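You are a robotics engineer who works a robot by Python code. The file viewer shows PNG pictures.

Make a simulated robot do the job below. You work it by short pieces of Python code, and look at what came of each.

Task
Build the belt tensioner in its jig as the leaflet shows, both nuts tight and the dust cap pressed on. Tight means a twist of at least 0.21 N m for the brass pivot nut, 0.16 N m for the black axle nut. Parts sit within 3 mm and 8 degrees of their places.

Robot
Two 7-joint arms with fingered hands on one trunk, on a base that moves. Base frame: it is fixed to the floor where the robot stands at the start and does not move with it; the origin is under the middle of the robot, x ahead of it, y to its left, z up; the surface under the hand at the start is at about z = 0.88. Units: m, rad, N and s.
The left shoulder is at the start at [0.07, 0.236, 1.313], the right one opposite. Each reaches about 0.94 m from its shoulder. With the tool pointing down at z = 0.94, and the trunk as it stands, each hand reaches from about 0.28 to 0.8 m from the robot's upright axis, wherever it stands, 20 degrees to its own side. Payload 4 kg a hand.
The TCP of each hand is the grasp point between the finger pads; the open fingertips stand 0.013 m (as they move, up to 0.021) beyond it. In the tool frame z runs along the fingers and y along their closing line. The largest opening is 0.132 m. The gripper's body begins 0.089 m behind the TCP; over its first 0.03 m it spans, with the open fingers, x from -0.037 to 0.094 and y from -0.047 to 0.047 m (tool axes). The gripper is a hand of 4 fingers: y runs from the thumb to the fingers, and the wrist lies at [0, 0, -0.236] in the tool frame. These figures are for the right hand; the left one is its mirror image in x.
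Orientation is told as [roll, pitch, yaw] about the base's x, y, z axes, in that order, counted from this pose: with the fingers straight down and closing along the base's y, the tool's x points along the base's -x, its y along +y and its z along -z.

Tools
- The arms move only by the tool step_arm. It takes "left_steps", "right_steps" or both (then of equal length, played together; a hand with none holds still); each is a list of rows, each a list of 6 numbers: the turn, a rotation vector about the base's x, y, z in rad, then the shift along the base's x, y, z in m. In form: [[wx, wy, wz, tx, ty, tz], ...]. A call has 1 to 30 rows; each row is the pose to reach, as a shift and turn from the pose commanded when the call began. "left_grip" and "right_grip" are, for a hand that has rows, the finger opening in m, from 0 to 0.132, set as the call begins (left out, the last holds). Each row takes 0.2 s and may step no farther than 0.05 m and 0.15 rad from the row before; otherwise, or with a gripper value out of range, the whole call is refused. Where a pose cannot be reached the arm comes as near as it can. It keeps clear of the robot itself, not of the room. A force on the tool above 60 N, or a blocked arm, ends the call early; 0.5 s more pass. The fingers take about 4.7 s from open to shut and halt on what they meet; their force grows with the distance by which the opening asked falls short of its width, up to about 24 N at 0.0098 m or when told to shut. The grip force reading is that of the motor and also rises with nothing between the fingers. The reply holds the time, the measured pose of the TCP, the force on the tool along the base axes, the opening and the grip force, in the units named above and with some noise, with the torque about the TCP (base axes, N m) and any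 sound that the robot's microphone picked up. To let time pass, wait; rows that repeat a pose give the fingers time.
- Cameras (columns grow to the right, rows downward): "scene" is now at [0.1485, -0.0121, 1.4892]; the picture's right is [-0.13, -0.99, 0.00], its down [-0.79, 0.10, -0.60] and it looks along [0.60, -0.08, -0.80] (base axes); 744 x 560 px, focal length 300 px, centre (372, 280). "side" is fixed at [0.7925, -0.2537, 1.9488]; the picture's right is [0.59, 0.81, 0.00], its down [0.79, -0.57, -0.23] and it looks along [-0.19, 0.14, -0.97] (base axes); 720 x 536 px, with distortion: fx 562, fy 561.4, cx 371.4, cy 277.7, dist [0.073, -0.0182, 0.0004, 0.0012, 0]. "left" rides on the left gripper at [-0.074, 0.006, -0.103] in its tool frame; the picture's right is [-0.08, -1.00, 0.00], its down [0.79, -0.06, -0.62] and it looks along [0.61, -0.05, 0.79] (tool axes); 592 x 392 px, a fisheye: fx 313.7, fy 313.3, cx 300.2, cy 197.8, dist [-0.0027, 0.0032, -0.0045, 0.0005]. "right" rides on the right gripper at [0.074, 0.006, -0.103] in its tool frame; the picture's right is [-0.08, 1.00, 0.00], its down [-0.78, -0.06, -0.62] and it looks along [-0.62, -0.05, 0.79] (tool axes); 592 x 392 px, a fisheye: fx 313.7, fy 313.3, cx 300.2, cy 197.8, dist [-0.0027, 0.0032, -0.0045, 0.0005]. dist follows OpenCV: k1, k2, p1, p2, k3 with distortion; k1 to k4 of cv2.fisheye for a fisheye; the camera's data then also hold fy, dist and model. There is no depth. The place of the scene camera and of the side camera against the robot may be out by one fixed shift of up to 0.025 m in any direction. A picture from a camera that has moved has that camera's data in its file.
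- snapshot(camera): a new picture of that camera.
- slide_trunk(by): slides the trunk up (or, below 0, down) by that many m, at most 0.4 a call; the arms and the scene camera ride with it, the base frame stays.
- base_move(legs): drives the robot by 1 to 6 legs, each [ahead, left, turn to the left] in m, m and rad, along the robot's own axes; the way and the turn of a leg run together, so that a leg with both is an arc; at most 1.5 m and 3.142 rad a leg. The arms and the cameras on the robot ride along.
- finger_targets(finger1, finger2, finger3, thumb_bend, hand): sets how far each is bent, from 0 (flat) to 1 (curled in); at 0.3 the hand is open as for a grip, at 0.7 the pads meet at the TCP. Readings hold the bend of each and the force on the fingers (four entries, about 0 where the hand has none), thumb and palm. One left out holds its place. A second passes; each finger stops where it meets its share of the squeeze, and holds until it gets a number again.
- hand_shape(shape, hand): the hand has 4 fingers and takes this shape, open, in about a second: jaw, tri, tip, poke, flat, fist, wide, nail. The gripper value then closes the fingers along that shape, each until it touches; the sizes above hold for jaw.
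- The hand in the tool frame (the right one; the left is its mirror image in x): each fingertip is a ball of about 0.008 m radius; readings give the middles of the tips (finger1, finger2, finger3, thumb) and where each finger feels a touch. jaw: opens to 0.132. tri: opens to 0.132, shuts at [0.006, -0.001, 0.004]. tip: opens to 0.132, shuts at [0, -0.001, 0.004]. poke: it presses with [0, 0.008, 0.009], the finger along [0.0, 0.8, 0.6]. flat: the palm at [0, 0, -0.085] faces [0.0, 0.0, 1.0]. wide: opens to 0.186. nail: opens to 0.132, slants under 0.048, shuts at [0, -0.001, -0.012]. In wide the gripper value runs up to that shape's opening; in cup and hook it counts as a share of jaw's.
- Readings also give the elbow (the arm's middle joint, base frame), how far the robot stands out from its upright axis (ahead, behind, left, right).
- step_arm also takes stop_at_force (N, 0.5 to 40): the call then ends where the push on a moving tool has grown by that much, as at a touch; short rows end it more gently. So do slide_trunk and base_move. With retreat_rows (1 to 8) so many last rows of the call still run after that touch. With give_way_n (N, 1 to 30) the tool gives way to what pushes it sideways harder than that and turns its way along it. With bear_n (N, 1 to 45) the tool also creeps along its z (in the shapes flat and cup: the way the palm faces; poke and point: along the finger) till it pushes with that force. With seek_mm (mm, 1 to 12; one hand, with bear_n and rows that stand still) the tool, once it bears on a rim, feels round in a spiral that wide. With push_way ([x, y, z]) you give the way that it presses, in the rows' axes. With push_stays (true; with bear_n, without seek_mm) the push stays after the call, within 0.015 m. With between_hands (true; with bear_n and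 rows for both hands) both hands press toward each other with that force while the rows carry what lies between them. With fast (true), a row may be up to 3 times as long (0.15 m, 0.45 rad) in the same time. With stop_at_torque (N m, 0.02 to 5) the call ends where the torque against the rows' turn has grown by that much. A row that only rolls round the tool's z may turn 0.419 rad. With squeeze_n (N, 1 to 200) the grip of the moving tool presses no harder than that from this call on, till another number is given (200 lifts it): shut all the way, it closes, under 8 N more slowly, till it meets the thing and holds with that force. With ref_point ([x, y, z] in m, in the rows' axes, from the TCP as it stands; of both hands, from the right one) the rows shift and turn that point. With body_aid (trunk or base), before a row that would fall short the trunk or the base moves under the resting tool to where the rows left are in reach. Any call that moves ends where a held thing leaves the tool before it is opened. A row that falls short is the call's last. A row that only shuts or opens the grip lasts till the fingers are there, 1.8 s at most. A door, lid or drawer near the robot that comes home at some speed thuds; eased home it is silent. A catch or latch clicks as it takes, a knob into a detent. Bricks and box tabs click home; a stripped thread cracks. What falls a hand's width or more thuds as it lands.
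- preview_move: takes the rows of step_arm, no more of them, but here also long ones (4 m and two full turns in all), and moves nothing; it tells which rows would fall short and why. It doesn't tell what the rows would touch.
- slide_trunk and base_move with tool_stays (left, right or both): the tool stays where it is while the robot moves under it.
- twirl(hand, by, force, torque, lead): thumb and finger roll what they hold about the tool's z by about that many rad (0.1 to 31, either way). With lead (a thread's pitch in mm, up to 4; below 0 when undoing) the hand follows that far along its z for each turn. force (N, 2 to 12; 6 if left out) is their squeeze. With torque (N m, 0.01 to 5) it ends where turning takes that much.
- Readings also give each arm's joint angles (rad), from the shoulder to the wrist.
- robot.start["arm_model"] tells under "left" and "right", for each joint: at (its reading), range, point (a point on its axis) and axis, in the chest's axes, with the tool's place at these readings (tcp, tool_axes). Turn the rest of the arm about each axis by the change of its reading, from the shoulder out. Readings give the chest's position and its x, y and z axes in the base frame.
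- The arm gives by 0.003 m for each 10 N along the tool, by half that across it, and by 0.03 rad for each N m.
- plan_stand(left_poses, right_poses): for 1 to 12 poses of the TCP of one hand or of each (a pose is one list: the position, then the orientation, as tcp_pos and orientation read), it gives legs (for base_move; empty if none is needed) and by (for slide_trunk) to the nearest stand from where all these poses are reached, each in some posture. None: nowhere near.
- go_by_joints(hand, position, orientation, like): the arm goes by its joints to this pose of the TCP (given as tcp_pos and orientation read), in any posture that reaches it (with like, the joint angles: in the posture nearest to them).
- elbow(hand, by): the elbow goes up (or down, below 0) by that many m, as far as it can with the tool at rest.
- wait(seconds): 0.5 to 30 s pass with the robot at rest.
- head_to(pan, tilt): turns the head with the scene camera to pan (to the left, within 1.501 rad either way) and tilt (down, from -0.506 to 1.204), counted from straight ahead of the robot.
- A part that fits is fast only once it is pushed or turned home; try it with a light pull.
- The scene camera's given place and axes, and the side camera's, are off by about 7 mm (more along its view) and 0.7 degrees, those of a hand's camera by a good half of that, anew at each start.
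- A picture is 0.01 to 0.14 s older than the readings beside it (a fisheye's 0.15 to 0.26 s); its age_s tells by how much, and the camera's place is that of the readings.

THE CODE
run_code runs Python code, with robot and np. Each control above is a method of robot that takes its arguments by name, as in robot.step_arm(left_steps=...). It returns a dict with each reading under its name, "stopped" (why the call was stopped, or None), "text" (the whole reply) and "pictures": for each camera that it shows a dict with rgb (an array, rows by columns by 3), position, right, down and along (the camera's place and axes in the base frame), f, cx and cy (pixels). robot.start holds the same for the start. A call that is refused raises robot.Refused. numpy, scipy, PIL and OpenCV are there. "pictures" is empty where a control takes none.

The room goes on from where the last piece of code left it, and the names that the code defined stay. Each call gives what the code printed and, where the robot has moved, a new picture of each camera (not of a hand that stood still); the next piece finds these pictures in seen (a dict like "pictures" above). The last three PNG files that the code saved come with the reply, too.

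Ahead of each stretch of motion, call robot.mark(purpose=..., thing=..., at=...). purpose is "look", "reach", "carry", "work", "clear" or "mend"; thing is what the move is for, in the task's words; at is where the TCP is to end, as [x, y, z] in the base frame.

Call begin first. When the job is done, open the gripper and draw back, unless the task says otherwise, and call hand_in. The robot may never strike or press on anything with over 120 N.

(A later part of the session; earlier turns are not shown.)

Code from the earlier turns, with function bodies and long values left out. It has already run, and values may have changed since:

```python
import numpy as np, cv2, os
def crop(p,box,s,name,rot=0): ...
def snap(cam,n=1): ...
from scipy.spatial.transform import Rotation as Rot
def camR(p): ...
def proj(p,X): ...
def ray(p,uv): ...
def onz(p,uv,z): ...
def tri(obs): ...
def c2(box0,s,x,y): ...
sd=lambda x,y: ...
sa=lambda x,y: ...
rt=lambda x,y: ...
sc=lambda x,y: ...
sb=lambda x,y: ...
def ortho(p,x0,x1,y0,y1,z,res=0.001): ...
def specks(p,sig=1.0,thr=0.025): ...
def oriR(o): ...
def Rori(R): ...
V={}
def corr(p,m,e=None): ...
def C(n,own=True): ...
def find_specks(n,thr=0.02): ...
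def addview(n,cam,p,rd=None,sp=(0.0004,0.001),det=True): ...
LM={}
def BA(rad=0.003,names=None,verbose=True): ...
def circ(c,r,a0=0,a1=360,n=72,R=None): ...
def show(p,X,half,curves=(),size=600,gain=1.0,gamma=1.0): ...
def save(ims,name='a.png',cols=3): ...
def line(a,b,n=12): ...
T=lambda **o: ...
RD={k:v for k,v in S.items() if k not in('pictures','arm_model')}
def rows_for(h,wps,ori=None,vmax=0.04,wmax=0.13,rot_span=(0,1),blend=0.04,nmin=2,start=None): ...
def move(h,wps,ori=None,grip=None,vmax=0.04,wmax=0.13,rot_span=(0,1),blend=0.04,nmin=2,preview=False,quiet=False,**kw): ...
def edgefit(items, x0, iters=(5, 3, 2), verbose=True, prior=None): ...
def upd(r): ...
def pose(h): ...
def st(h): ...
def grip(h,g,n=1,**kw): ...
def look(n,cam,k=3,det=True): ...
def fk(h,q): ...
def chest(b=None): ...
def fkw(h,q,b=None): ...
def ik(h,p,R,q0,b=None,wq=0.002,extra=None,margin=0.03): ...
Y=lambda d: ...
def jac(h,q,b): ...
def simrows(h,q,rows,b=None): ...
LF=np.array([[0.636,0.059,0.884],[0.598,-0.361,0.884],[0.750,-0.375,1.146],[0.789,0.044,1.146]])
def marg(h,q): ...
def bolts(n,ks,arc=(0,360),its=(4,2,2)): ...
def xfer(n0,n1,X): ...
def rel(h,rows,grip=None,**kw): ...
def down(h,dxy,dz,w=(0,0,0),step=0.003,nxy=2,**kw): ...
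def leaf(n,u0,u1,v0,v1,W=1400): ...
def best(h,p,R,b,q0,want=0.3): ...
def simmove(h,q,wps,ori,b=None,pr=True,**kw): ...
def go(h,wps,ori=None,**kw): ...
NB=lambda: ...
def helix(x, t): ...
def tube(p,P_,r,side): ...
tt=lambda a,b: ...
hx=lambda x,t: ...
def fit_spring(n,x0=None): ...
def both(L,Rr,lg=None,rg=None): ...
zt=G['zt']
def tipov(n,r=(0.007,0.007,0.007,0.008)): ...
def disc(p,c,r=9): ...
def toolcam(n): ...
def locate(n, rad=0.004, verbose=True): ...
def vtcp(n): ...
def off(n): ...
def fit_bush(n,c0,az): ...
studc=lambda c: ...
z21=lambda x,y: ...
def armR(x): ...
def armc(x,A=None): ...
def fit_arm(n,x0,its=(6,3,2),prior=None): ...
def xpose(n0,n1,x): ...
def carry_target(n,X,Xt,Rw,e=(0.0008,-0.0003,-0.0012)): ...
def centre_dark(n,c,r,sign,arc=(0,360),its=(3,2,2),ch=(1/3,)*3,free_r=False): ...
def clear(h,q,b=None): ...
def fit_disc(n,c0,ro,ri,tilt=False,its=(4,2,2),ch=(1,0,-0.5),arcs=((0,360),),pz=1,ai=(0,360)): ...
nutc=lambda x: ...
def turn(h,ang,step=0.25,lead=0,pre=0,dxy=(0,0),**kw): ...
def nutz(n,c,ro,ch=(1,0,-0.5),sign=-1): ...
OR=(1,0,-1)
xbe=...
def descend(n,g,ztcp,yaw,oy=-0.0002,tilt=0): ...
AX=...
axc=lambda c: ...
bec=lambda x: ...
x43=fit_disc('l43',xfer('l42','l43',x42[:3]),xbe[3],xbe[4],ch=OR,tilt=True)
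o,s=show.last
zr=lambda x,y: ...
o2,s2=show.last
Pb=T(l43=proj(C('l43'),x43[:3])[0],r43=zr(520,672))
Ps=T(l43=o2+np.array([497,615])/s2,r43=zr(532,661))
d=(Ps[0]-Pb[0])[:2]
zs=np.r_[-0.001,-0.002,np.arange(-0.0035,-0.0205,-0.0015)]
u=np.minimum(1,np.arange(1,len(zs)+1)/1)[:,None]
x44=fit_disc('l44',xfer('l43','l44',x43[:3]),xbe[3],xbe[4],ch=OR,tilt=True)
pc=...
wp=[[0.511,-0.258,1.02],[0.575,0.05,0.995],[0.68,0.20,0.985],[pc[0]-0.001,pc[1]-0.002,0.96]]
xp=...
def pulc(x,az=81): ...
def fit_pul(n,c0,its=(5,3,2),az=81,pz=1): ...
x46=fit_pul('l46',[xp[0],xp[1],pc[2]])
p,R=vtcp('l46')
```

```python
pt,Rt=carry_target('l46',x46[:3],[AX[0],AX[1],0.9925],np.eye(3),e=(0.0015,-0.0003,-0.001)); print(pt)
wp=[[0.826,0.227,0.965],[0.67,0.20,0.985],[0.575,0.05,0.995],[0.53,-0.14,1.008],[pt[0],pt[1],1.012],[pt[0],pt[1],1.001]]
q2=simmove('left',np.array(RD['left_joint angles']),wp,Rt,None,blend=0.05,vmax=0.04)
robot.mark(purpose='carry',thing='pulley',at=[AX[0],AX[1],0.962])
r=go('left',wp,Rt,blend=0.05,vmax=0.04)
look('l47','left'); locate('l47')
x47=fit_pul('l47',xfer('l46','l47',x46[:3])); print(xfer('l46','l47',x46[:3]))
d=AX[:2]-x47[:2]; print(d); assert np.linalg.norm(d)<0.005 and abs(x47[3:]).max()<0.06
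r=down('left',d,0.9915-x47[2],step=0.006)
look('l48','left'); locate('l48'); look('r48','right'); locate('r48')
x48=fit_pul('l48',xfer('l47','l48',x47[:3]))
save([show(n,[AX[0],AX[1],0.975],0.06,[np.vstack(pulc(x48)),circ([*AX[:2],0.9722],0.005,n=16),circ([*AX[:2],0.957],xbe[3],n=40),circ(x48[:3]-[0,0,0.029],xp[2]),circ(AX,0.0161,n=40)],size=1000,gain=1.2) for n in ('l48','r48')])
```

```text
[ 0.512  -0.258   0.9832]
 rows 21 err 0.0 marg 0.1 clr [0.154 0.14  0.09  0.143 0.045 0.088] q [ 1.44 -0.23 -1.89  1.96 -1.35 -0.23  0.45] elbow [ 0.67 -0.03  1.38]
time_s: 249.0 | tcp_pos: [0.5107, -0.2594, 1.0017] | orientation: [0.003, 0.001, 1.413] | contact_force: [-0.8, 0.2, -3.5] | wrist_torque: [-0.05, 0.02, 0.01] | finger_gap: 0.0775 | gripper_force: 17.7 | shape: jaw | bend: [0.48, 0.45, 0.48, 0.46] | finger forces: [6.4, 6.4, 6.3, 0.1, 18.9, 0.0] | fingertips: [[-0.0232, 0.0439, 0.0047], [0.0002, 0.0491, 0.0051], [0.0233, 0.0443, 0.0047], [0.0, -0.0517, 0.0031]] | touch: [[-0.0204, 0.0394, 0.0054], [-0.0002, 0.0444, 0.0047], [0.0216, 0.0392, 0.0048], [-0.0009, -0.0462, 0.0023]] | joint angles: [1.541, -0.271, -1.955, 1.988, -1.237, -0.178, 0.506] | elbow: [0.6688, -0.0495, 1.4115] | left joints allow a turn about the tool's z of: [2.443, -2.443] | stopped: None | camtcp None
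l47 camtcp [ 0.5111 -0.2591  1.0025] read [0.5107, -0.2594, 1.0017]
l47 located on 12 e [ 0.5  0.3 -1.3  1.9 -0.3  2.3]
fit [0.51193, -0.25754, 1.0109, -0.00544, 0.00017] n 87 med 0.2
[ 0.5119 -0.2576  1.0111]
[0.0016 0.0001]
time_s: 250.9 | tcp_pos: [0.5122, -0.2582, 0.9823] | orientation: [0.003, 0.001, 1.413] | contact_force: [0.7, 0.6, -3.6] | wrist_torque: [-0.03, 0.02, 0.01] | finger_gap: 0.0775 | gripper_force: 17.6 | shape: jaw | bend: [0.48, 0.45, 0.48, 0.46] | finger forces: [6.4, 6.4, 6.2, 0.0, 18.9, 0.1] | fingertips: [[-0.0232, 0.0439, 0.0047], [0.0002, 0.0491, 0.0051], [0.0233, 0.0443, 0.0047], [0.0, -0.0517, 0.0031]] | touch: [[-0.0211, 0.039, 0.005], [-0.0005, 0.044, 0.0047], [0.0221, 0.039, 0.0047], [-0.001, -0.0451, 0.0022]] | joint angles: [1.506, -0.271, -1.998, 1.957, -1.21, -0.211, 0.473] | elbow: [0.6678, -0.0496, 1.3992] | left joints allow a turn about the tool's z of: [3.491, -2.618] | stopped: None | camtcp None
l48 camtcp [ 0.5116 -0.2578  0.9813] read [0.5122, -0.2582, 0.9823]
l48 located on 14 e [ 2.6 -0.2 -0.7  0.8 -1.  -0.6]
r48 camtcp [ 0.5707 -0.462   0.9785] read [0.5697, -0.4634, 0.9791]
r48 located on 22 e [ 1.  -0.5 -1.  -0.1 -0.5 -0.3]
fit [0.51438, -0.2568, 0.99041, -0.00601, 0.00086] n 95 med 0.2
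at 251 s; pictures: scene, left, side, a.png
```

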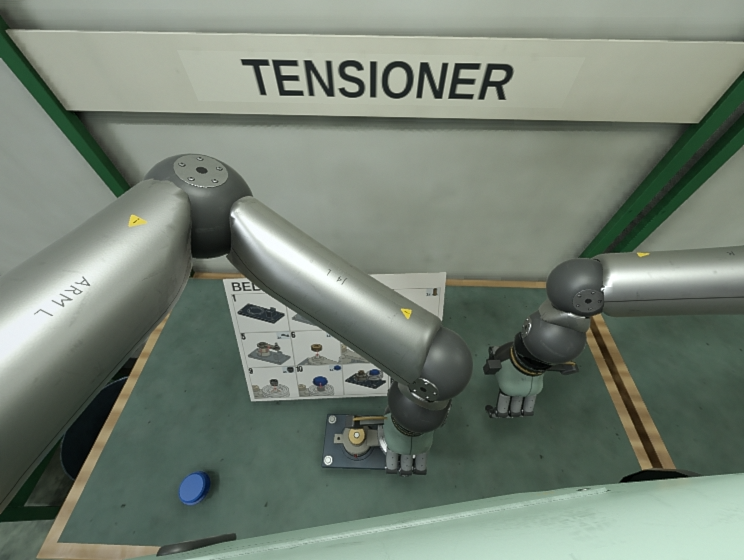

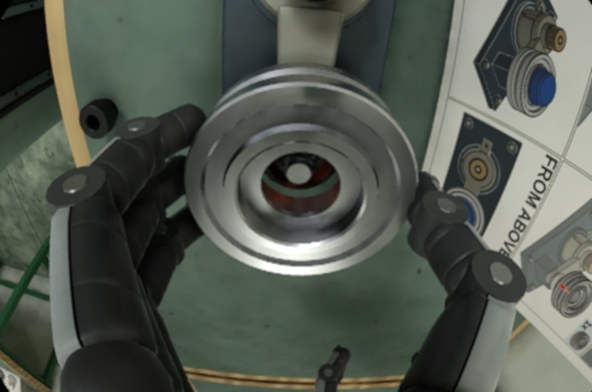

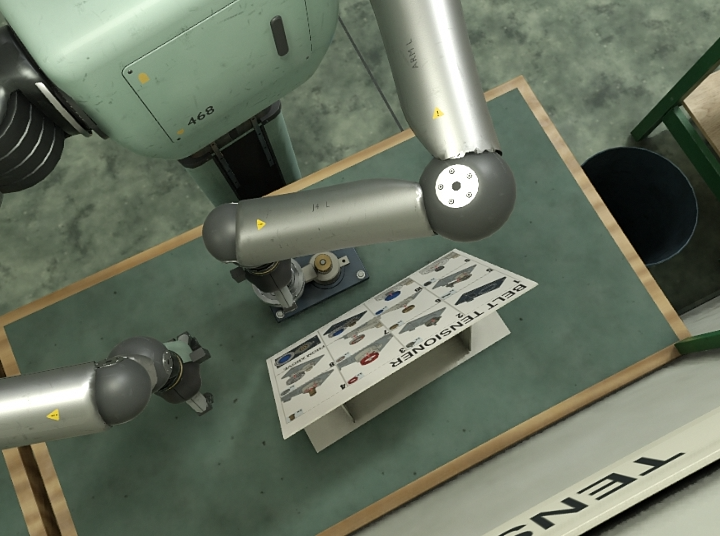

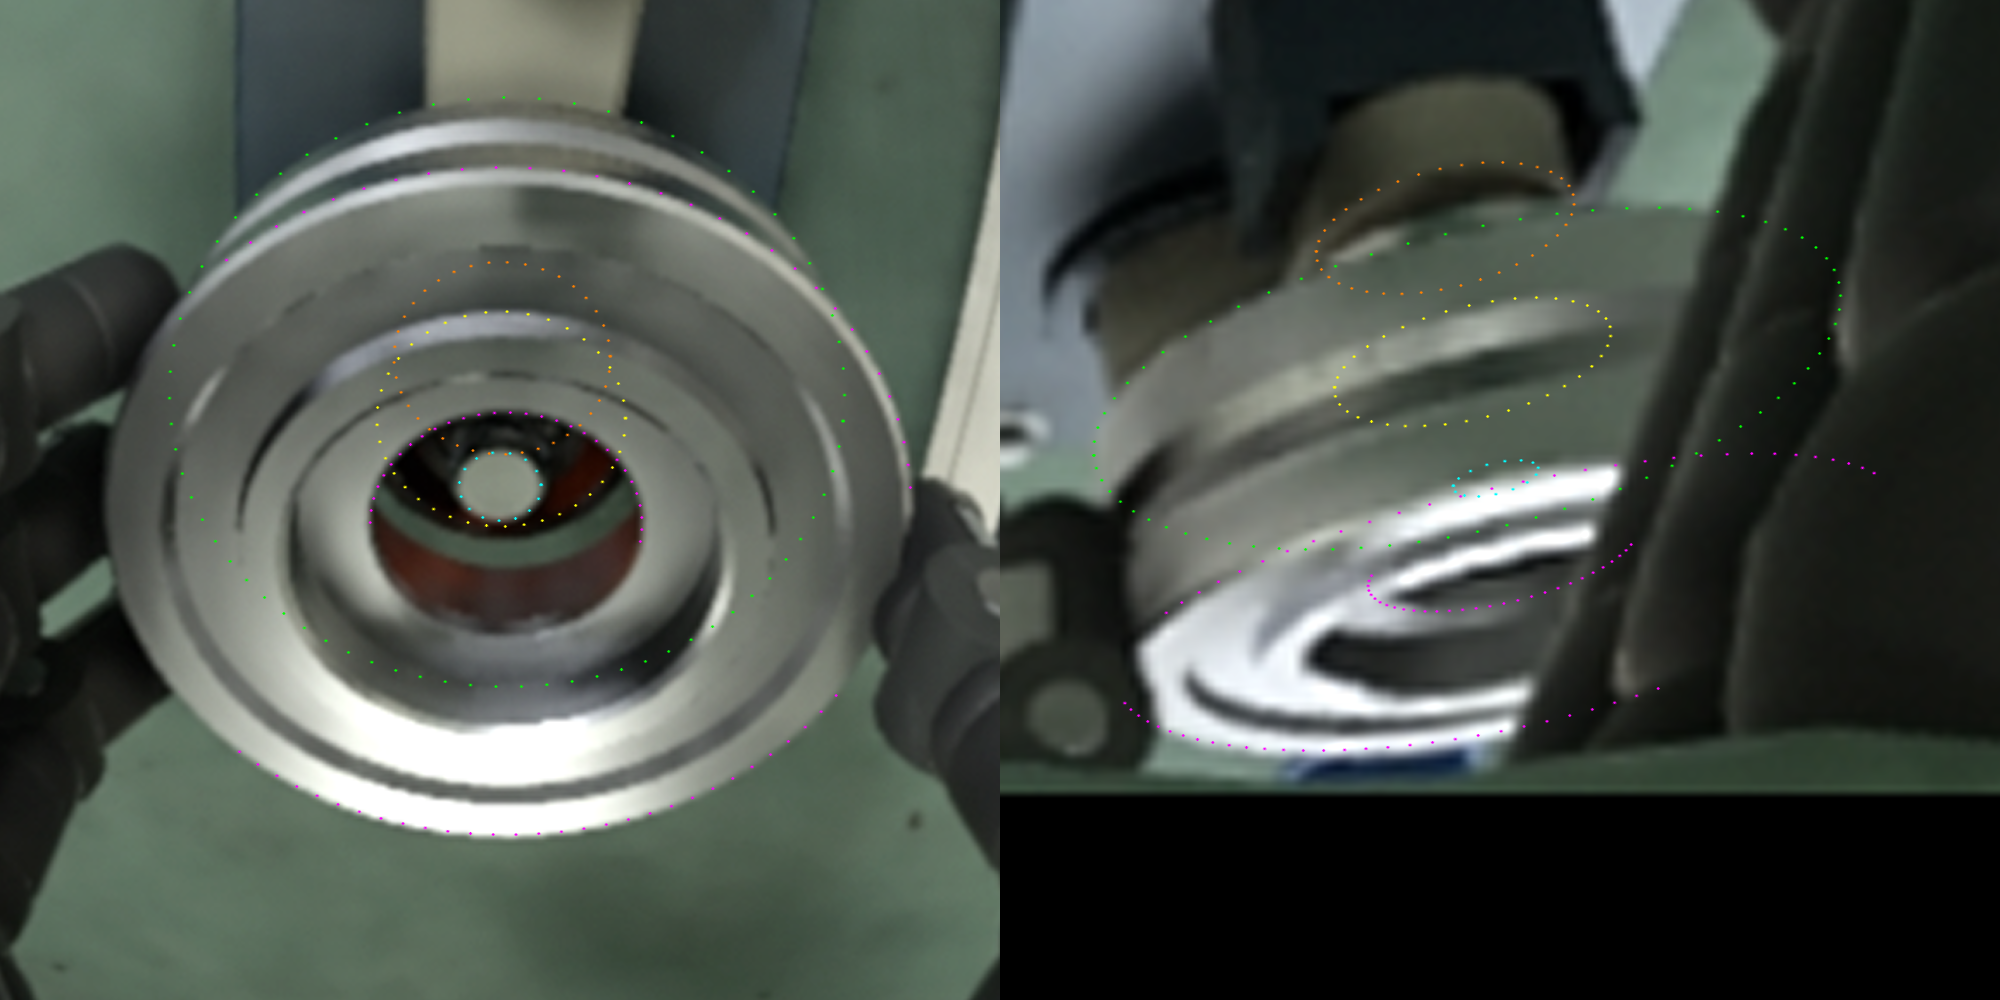

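```python
s48=centre_dark('l48',[*AX[:2],0.9722],0.0048,-1); d=s48-x48[:2]; print(d)
r=down('left',d,-0.024,step=0.0018,nxy=1,stop_at_force=6)
look('l49','left'); locate('l49'); look('r49','right'); locate('r49')
x49=fit_pul('l49',xfer('l48','l49',x48[:3]))
save([show(n,[AX[0],AX[1],0.96],0.06,[np.vstack(pulc(x49))],size=900,gain=1.2) for n in ('l49','r49')])
```

```text
fit [0.51386, -0.25736] n 29 med 0.64
[-0.0005 -0.0006]
time_s: 254.0 | tcp_pos: [0.512, -0.2577, 0.9612] | orientation: [0.002, 0.001, 1.41] | contact_force: [0.1, 0.0, 1.6] | wrist_torque: [-0.03, 0.06, 0.01] | finger_gap: 0.0774 | gripper_force: 18.3 | shape: jaw | bend: [0.48, 0.45, 0.48, 0.46] | finger forces: [6.5, 6.3, 6.2, 0.0, 18.9, 0.0] | fingertips: [[-0.0232, 0.0439, 0.0047], [0.0002, 0.0491, 0.0051], [0.0233, 0.0443, 0.0047], [0.0, -0.0517, 0.0031]] | touch: [[-0.021, 0.0393, 0.0052], [-0.0006, 0.0436, 0.0052], [0.021, 0.0395, 0.0048], [-0.0009, -0.0462, 0.0016]] | joint angles: [1.464, -0.279, -2.047, 1.911, -1.178, -0.243, 0.436] | elbow: [0.6674, -0.0479, 1.3884] | left joints allow a turn about the tool's z of: [3.491, -2.618] | stopped: None | camtcp None
l49 camtcp [ 0.5128 -0.2581  0.9602] read [0.512, -0.2577, 0.9612]
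l49 located on 11 e [ 0.6 -0.5 -0.9  2.4 -0.7  1.4]
r49 camtcp [ 0.5706 -0.4619  0.9786] read [0.5696, -0.4634, 0.9792]
r49 located on 29 e [ 1.1 -0.4 -1.  -0.4  0.1 -0.4]
fit [0.51375, -0.25726, 0.96914, -0.00858, 0.00317] n 93 med 0.22
at 254 s; pictures: scene, left, side, a.png
```

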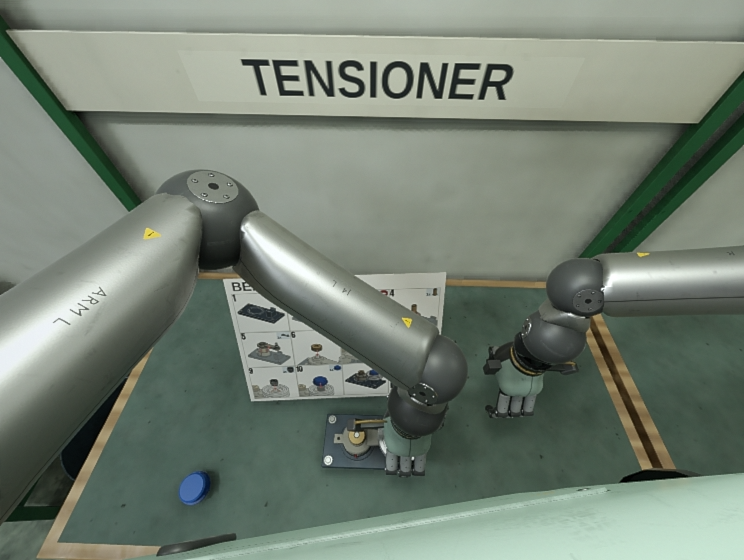

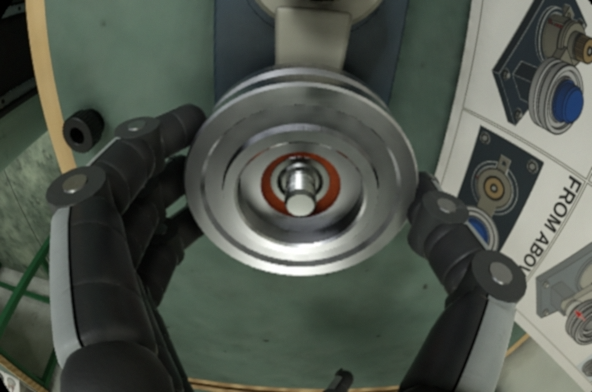

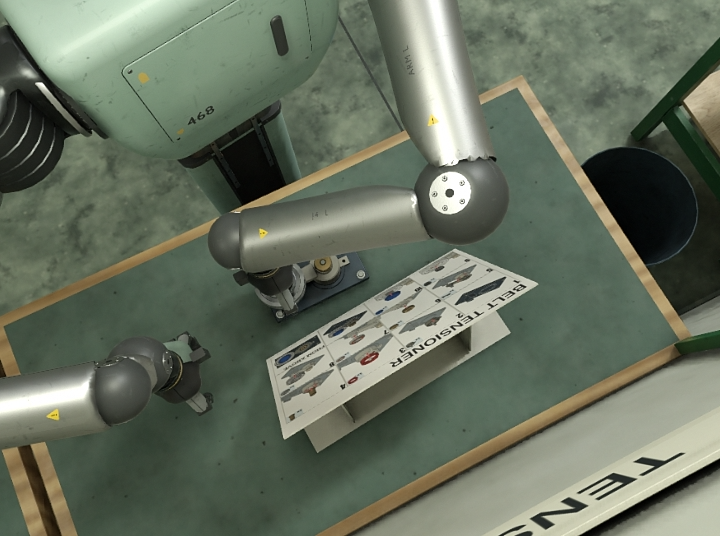

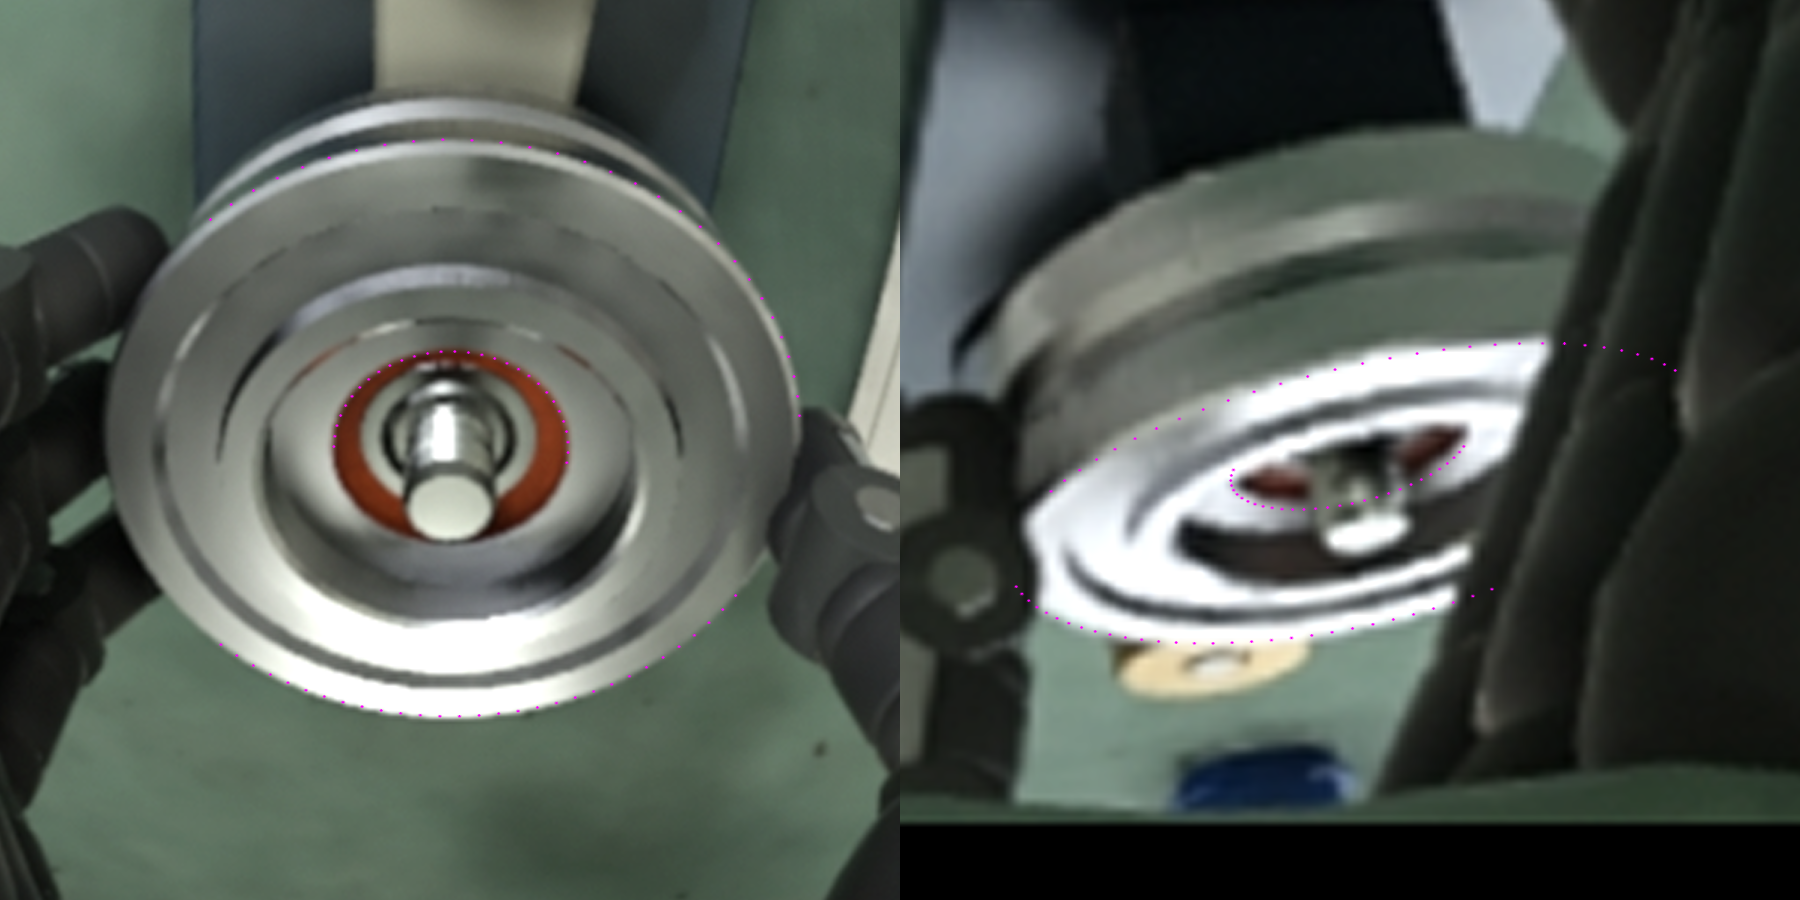

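```python
st('left'); st('right')
from PIL import Image
for c in ['scene','side','right']:
    r=robot.snapshot(camera=c)
    Image.fromarray(r['pictures'][c]['rgb']).save(f'/tmp/now_{c}.png')
import os; print(os.getcwd())
```

```text
time_s: 254.0 | tcp_pos: [0.512, -0.2577, 0.9612] | orientation: [0.002, 0.001, 1.41] | contact_force: [0.1, 0.0, 1.6] | wrist_torque: [-0.03, 0.06, 0.01] | finger_gap: 0.0774 | gripper_force: 18.3 | shape: jaw | bend: [0.48, 0.45, 0.48, 0.46] | finger forces: [6.5, 6.3, 6.2, 0.0, 18.9, 0.0] | fingertips: [[-0.0232, 0.0439, 0.0047], [0.0002, 0.0491, 0.0051], [0.0233, 0.0443, 0.0047], [0.0, -0.0517, 0.0031]] | touch: [[-0.021, 0.0393, 0.0052], [-0.0006, 0.0436, 0.0052], [0.021, 0.0395, 0.0048], [-0.0009, -0.0462, 0.0016]] | joint angles: [1.464, -0.279, -2.047, 1.911, -1.178, -0.243, 0.436] | elbow: [0.6674, -0.0479, 1.3884] | left joints allow a turn about the tool's z of: [3.491, -2.618] | stopped: None | camtcp [ 0.5128 -0.2581  0.9602]
time_s: 254.0 | tcp_pos: [0.5696, -0.4634, 0.9792] | orientation: [0.004, 0.003, 1.482] | contact_force: [-0.4, -1.0, -0.4] | wrist_torque: [0.01, 0.0, -0.04] | finger_gap: 0.0607 | gripper_force: 0.1 | shape: jaw | bend: [0.52, 0.52, 0.52, 0.51] | finger forces: [0.0, 0.0, 0.0, 0.0, 0.1, 0.0] | fingertips: [[0.0226, 0.0382, 0.0053], [0.0001, 0.0384, 0.0055], [-0.0231, 0.0381, 0.0043], [-0.0001, -0.0401, 0.004]] | joint angles: [1.527, 1.178, -2.136, 2.363, -1.134, -0.431, -0.389] | elbow: [0.5016, -0.7099, 1.4127] | stopped: None | camtcp [ 0.5706 -0.4619  0.9786]
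/workdir/runs/start0
at 254 s; pictures: now_scene.png, now_side.png, now_right.png
```

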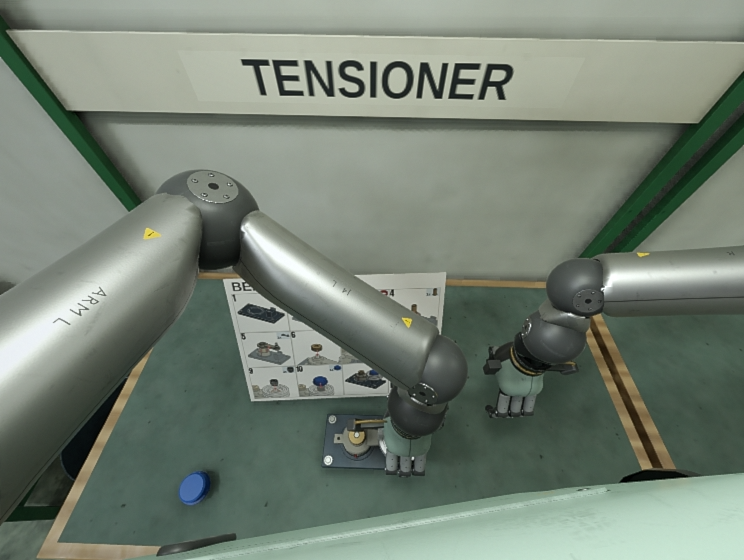

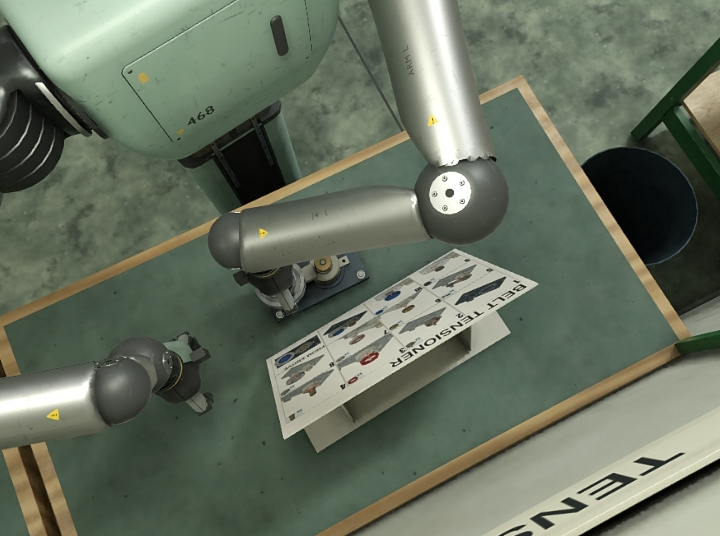

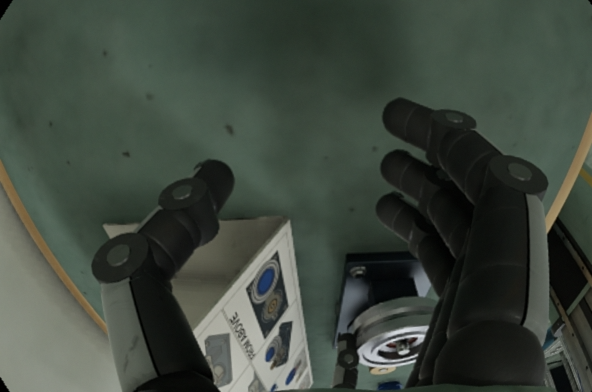

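```python
def bestviews(X,k=8):
    o=[]
    for n in V:
        p=C(n); d=np.asarray(X)-p['position']
        if d@p['along']<0.2*np.linalg.norm(d): continue
        uv=proj(p,X)[0]; H,W=p['rgb'].shape[:2]
        if 8<uv[0]<W-8 and 8<uv[1]<H-8: o.append((np.linalg.norm(d)/p['f']*1000,n))
    return sorted(o)[:k]
a=bestviews(LM['blk'],12); print(a)
save([show(n,LM['blk']-[0,0,0.01],0.035,size=380,gain=1.6,gamma=0.8) for _,n in a],'a.png',cols=4)
a=bestviews(LM['cap'],12); print(a)
save([show(n,LM['cap']-[0,0,0.01],0.045,size=380,gain=1.3) for _,n in a],'b.png',cols=4)
Xl=LF[0]+(LF[1]-LF[0])*0.3+(LF[3]-LF[0])*0.15
a=bestviews(Xl,12); print(a)
save([leaf(n,0,1,0,0.34,W=1400) for n in ['scene40','scene28',a[0][1],a[3][1]]],'c.png',cols=1)
```

```text
[(np.float64(0.7287014386369761), 'l49'), (np.float64(0.733230324215416), 'l32'), (np.float64(0.7421968982824992), 'l26'), (np.float64(0.7426052905031211), 'l27'), (np.float64(0.778981651872678), 'l48'), (np.float64(0.7811172005392925), 'l25'), (np.float64(0.7820768228328104), 'l31'), (np.float64(0.8006416206616693), 'l44'), (np.float64(0.8157441706446551), 'l20'), (np.float64(0.8179760440645151), 'l19'), (np.float64(0.820916629140888), 'l35'), (np.float64(0.8229132996170885), 'l47')]
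[(np.float64(0.42887903308891195), 'l22'), (np.float64(0.5785572611543021), 'l41'), (np.float64(0.6427143439401951), 'l40'), (np.float64(0.8605083690604508), 'l14'), (np.float64(1.159329238363208), 'left0'), (np.float64(1.2375422550956507), 'l38'), (np.float64(1.2463196118087163), 'r13'), (np.float64(1.2464953642557028), 'r12'), (np.float64(1.254462393694388), 'l39'), (np.float64(1.301305832365409), 'l34'), (np.float64(1.3110918157696843), 'r11'), (np.float64(1.3126218798540683), 'l33')]
[(np.float64(0.5423669828857768), 'l41'), (np.float64(0.6096170004761403), 'l39'), (np.float64(0.6240263474101798), 'l40'), (np.float64(0.660559345104667), 'l34'), (np.float64(0.6790489224437107), 'l33'), (np.float64(0.6992063073693021), 'l35'), (np.float64(0.7225672720554879), 'l32'), (np.float64(0.7627346618322206), 'r5'), (np.float64(0.7676003453628868), 'l31'), (np.float64(0.7905181502545419), 'r4'), (np.float64(0.8285379608669533), 'r13'), (np.float64(0.8285436936230884), 'r12')]
at 254 s; pictures: a.png, b.png, c.png
```

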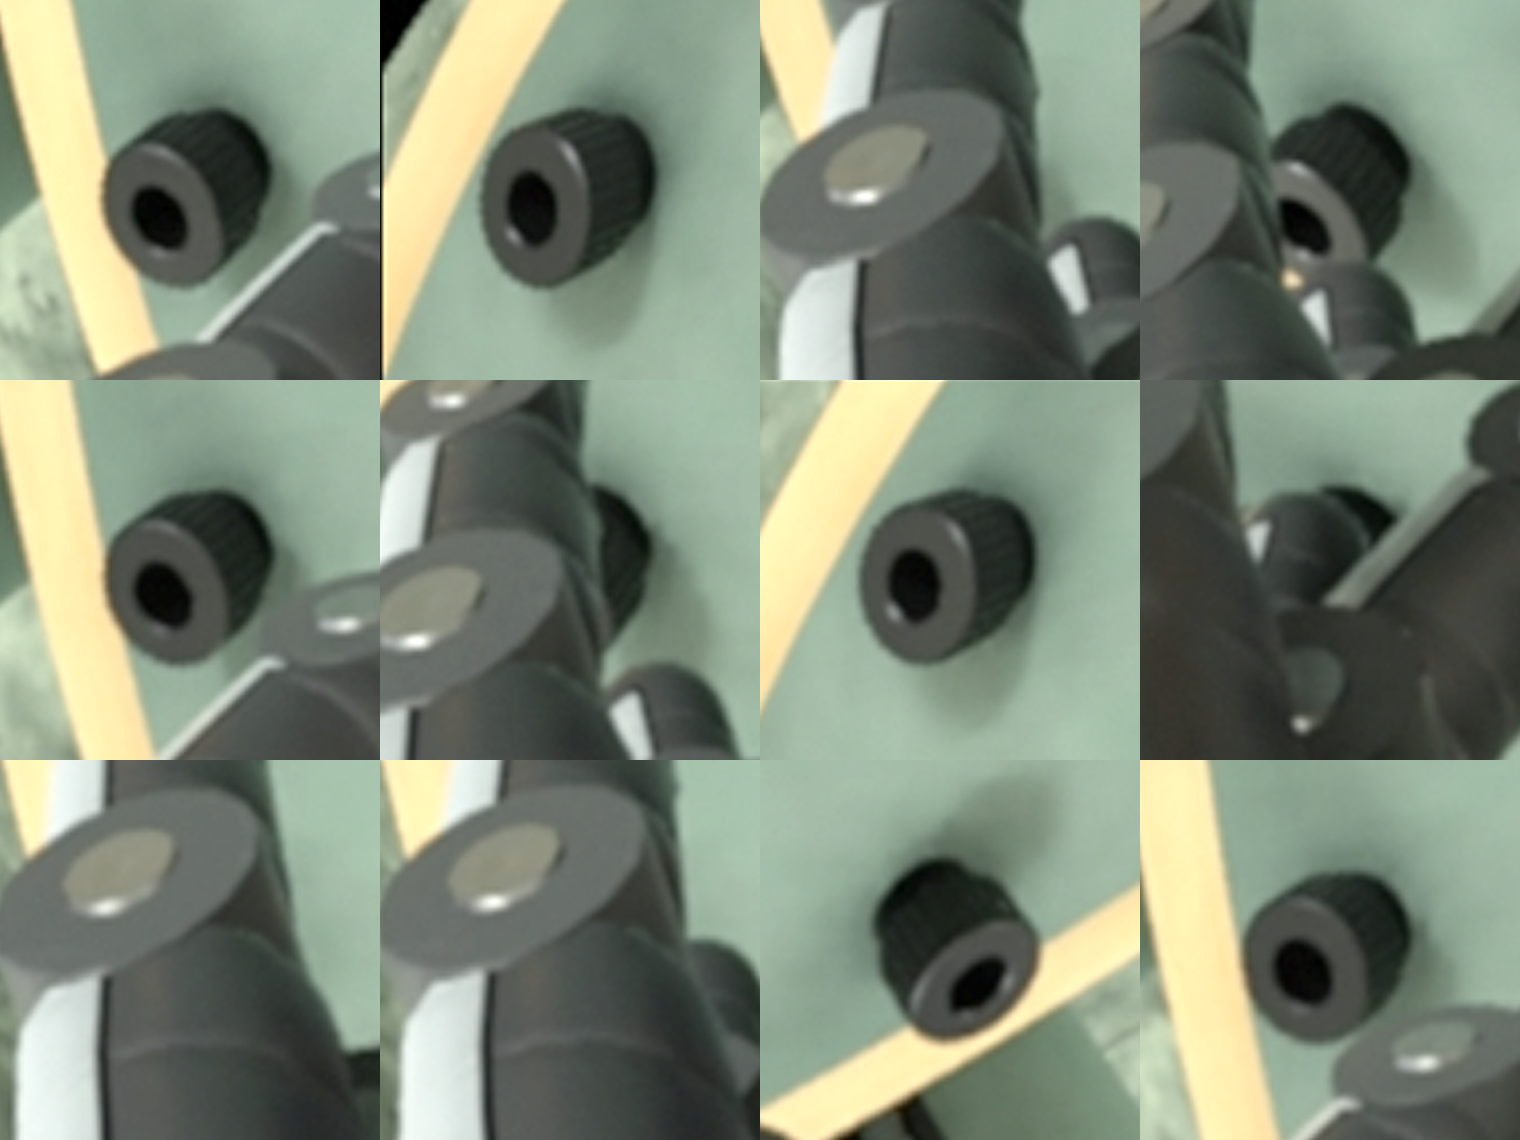

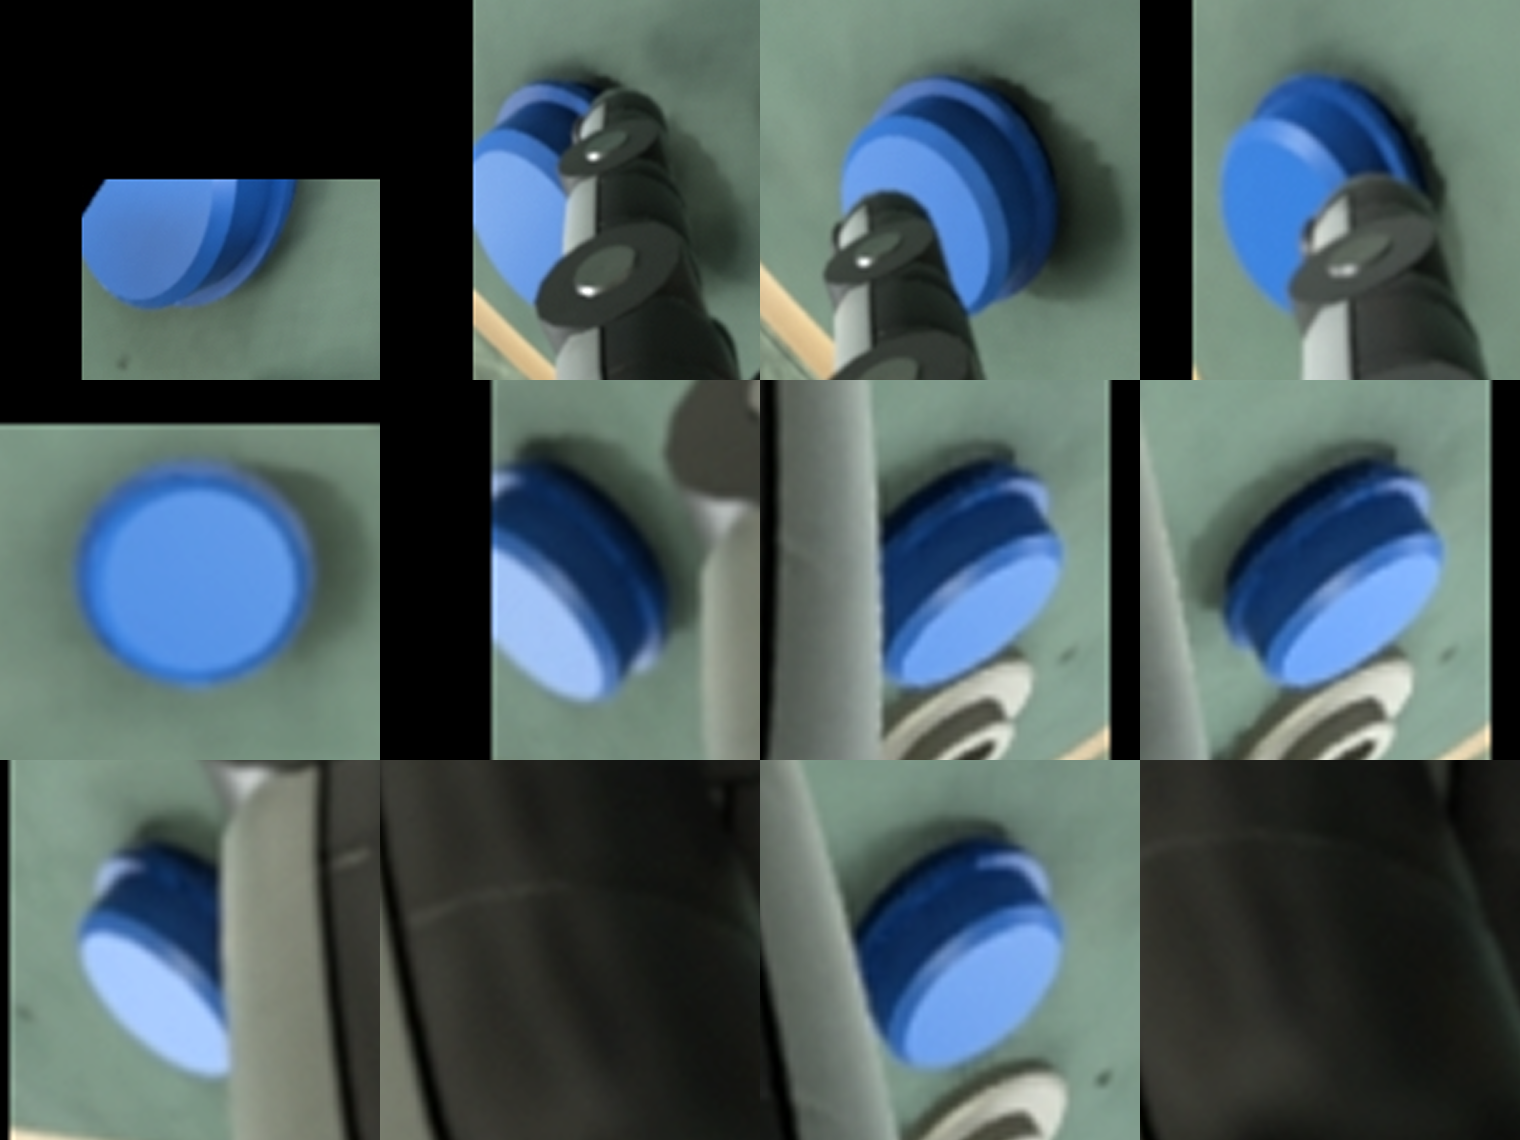

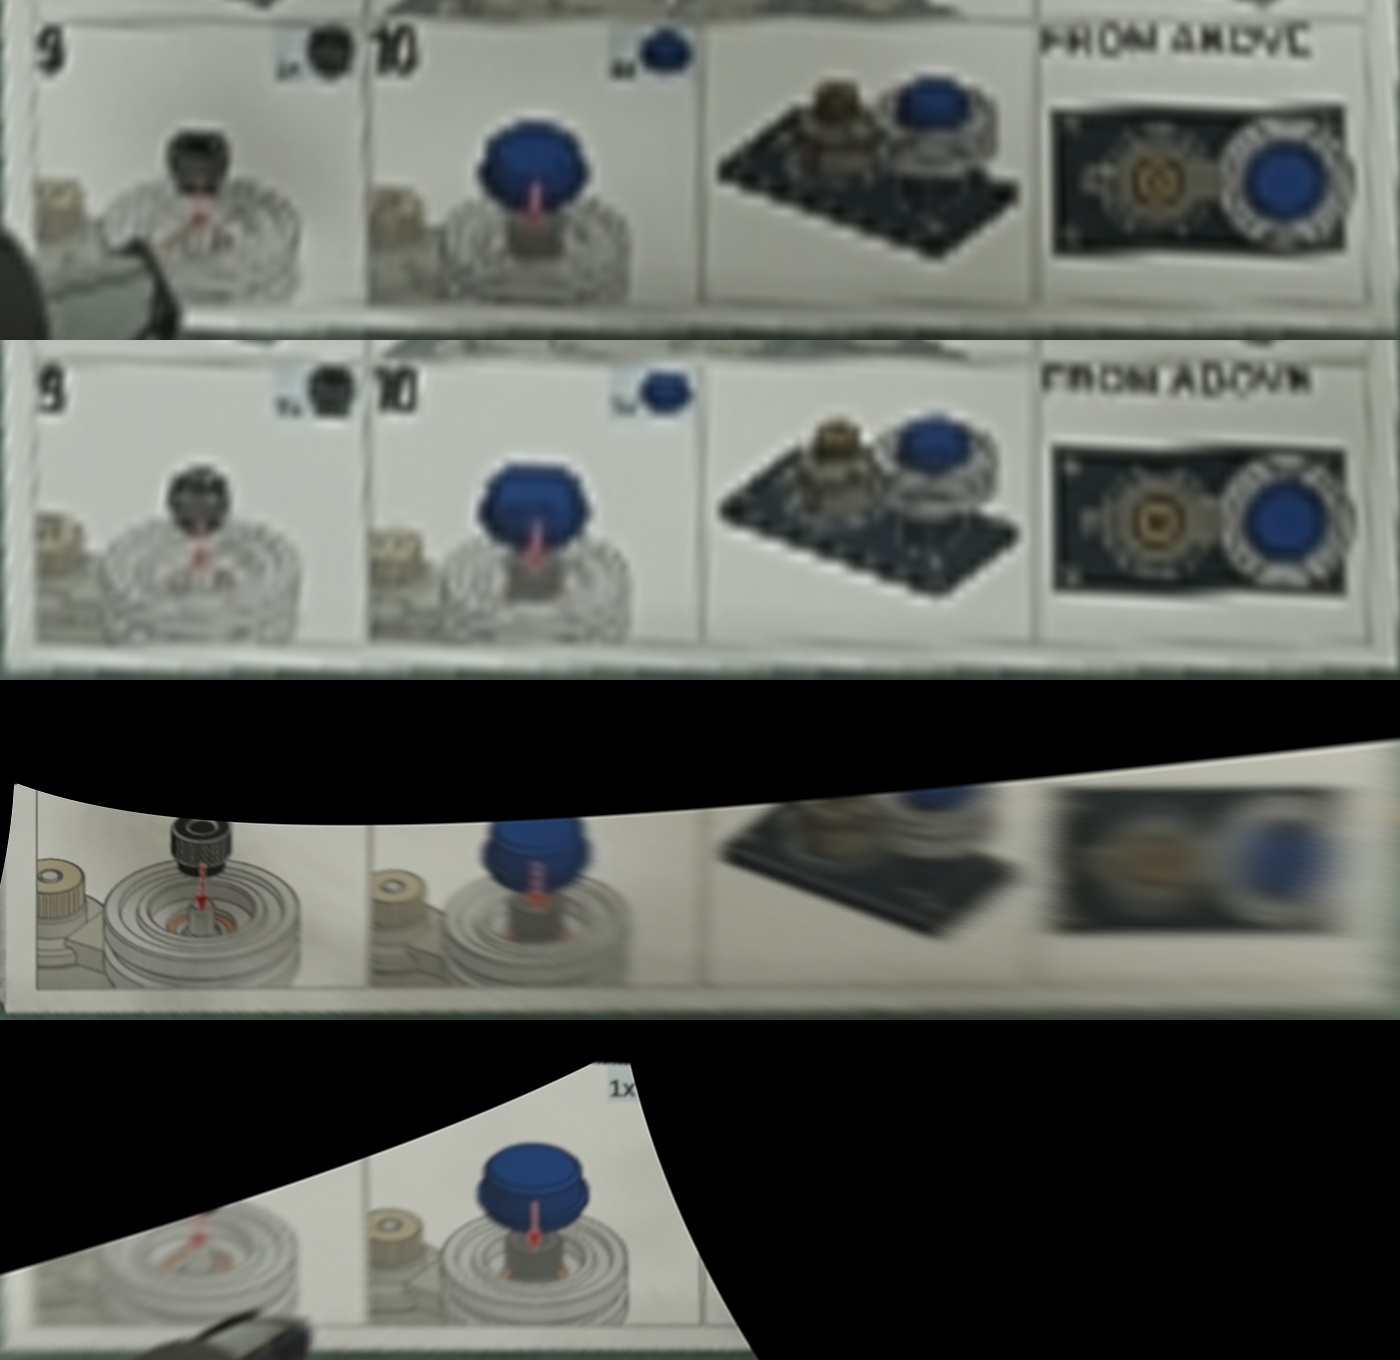

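```python
ims=[show('l49',[*AX[:2],0.965],0.05,size=750),show('r49',[*AX[:2],0.965],0.05,size=750,gain=1.2)]
save(ims,'a.png',cols=2)
for n in ['l49','l48','l47','l32','l31','l35','l27']: print(n,V[n]['e'].round(4),C(n)['position'].round(3),V[n]['rd']['robot x, y, heading'] if 'robot x, y, heading' in V[n]['rd'] else '')
save(leaf('l41',0.02,0.26,0.0,0.22,W=1200),'b.png')
```

```text
l49 [ 0.0006 -0.0005 -0.0009  0.0024 -0.0007  0.0014] [ 0.519 -0.186  1.061] [0.2732, -0.1634, -0.003]
l48 [ 0.0026 -0.0002 -0.0007  0.0008 -0.001  -0.0006] [ 0.52  -0.185  1.083] [0.2732, -0.1634, -0.003]
l47 [ 0.0005  0.0003 -0.0013  0.0019 -0.0003  0.0023] [ 0.517 -0.186  1.103] [0.2732, -0.1633, -0.003]
l32 [ 0.0018  0.0019 -0.0015  0.0005 -0.0001 -0.0008] [ 0.477 -0.122  1.063] [0.2732, -0.1634, -0.003]
l31 [-0.0004  0.0016 -0.0004  0.0009  0.0005  0.0008] [ 0.475 -0.12   1.084] [0.2732, -0.1634, -0.003]
l35 [-0.0008  0.0001 -0.0016 -0.0002  0.0002 -0.0004] [ 0.574 -0.231  1.053] [0.2732, -0.1634, -0.003]
l27 [ 0.0016  0.0009 -0.0016  0.0018 -0.0009  0.0005] [ 0.527 -0.147  1.039] [0.2732, -0.1634, -0.003]
at 254 s; pictures: a.png, b.png
```

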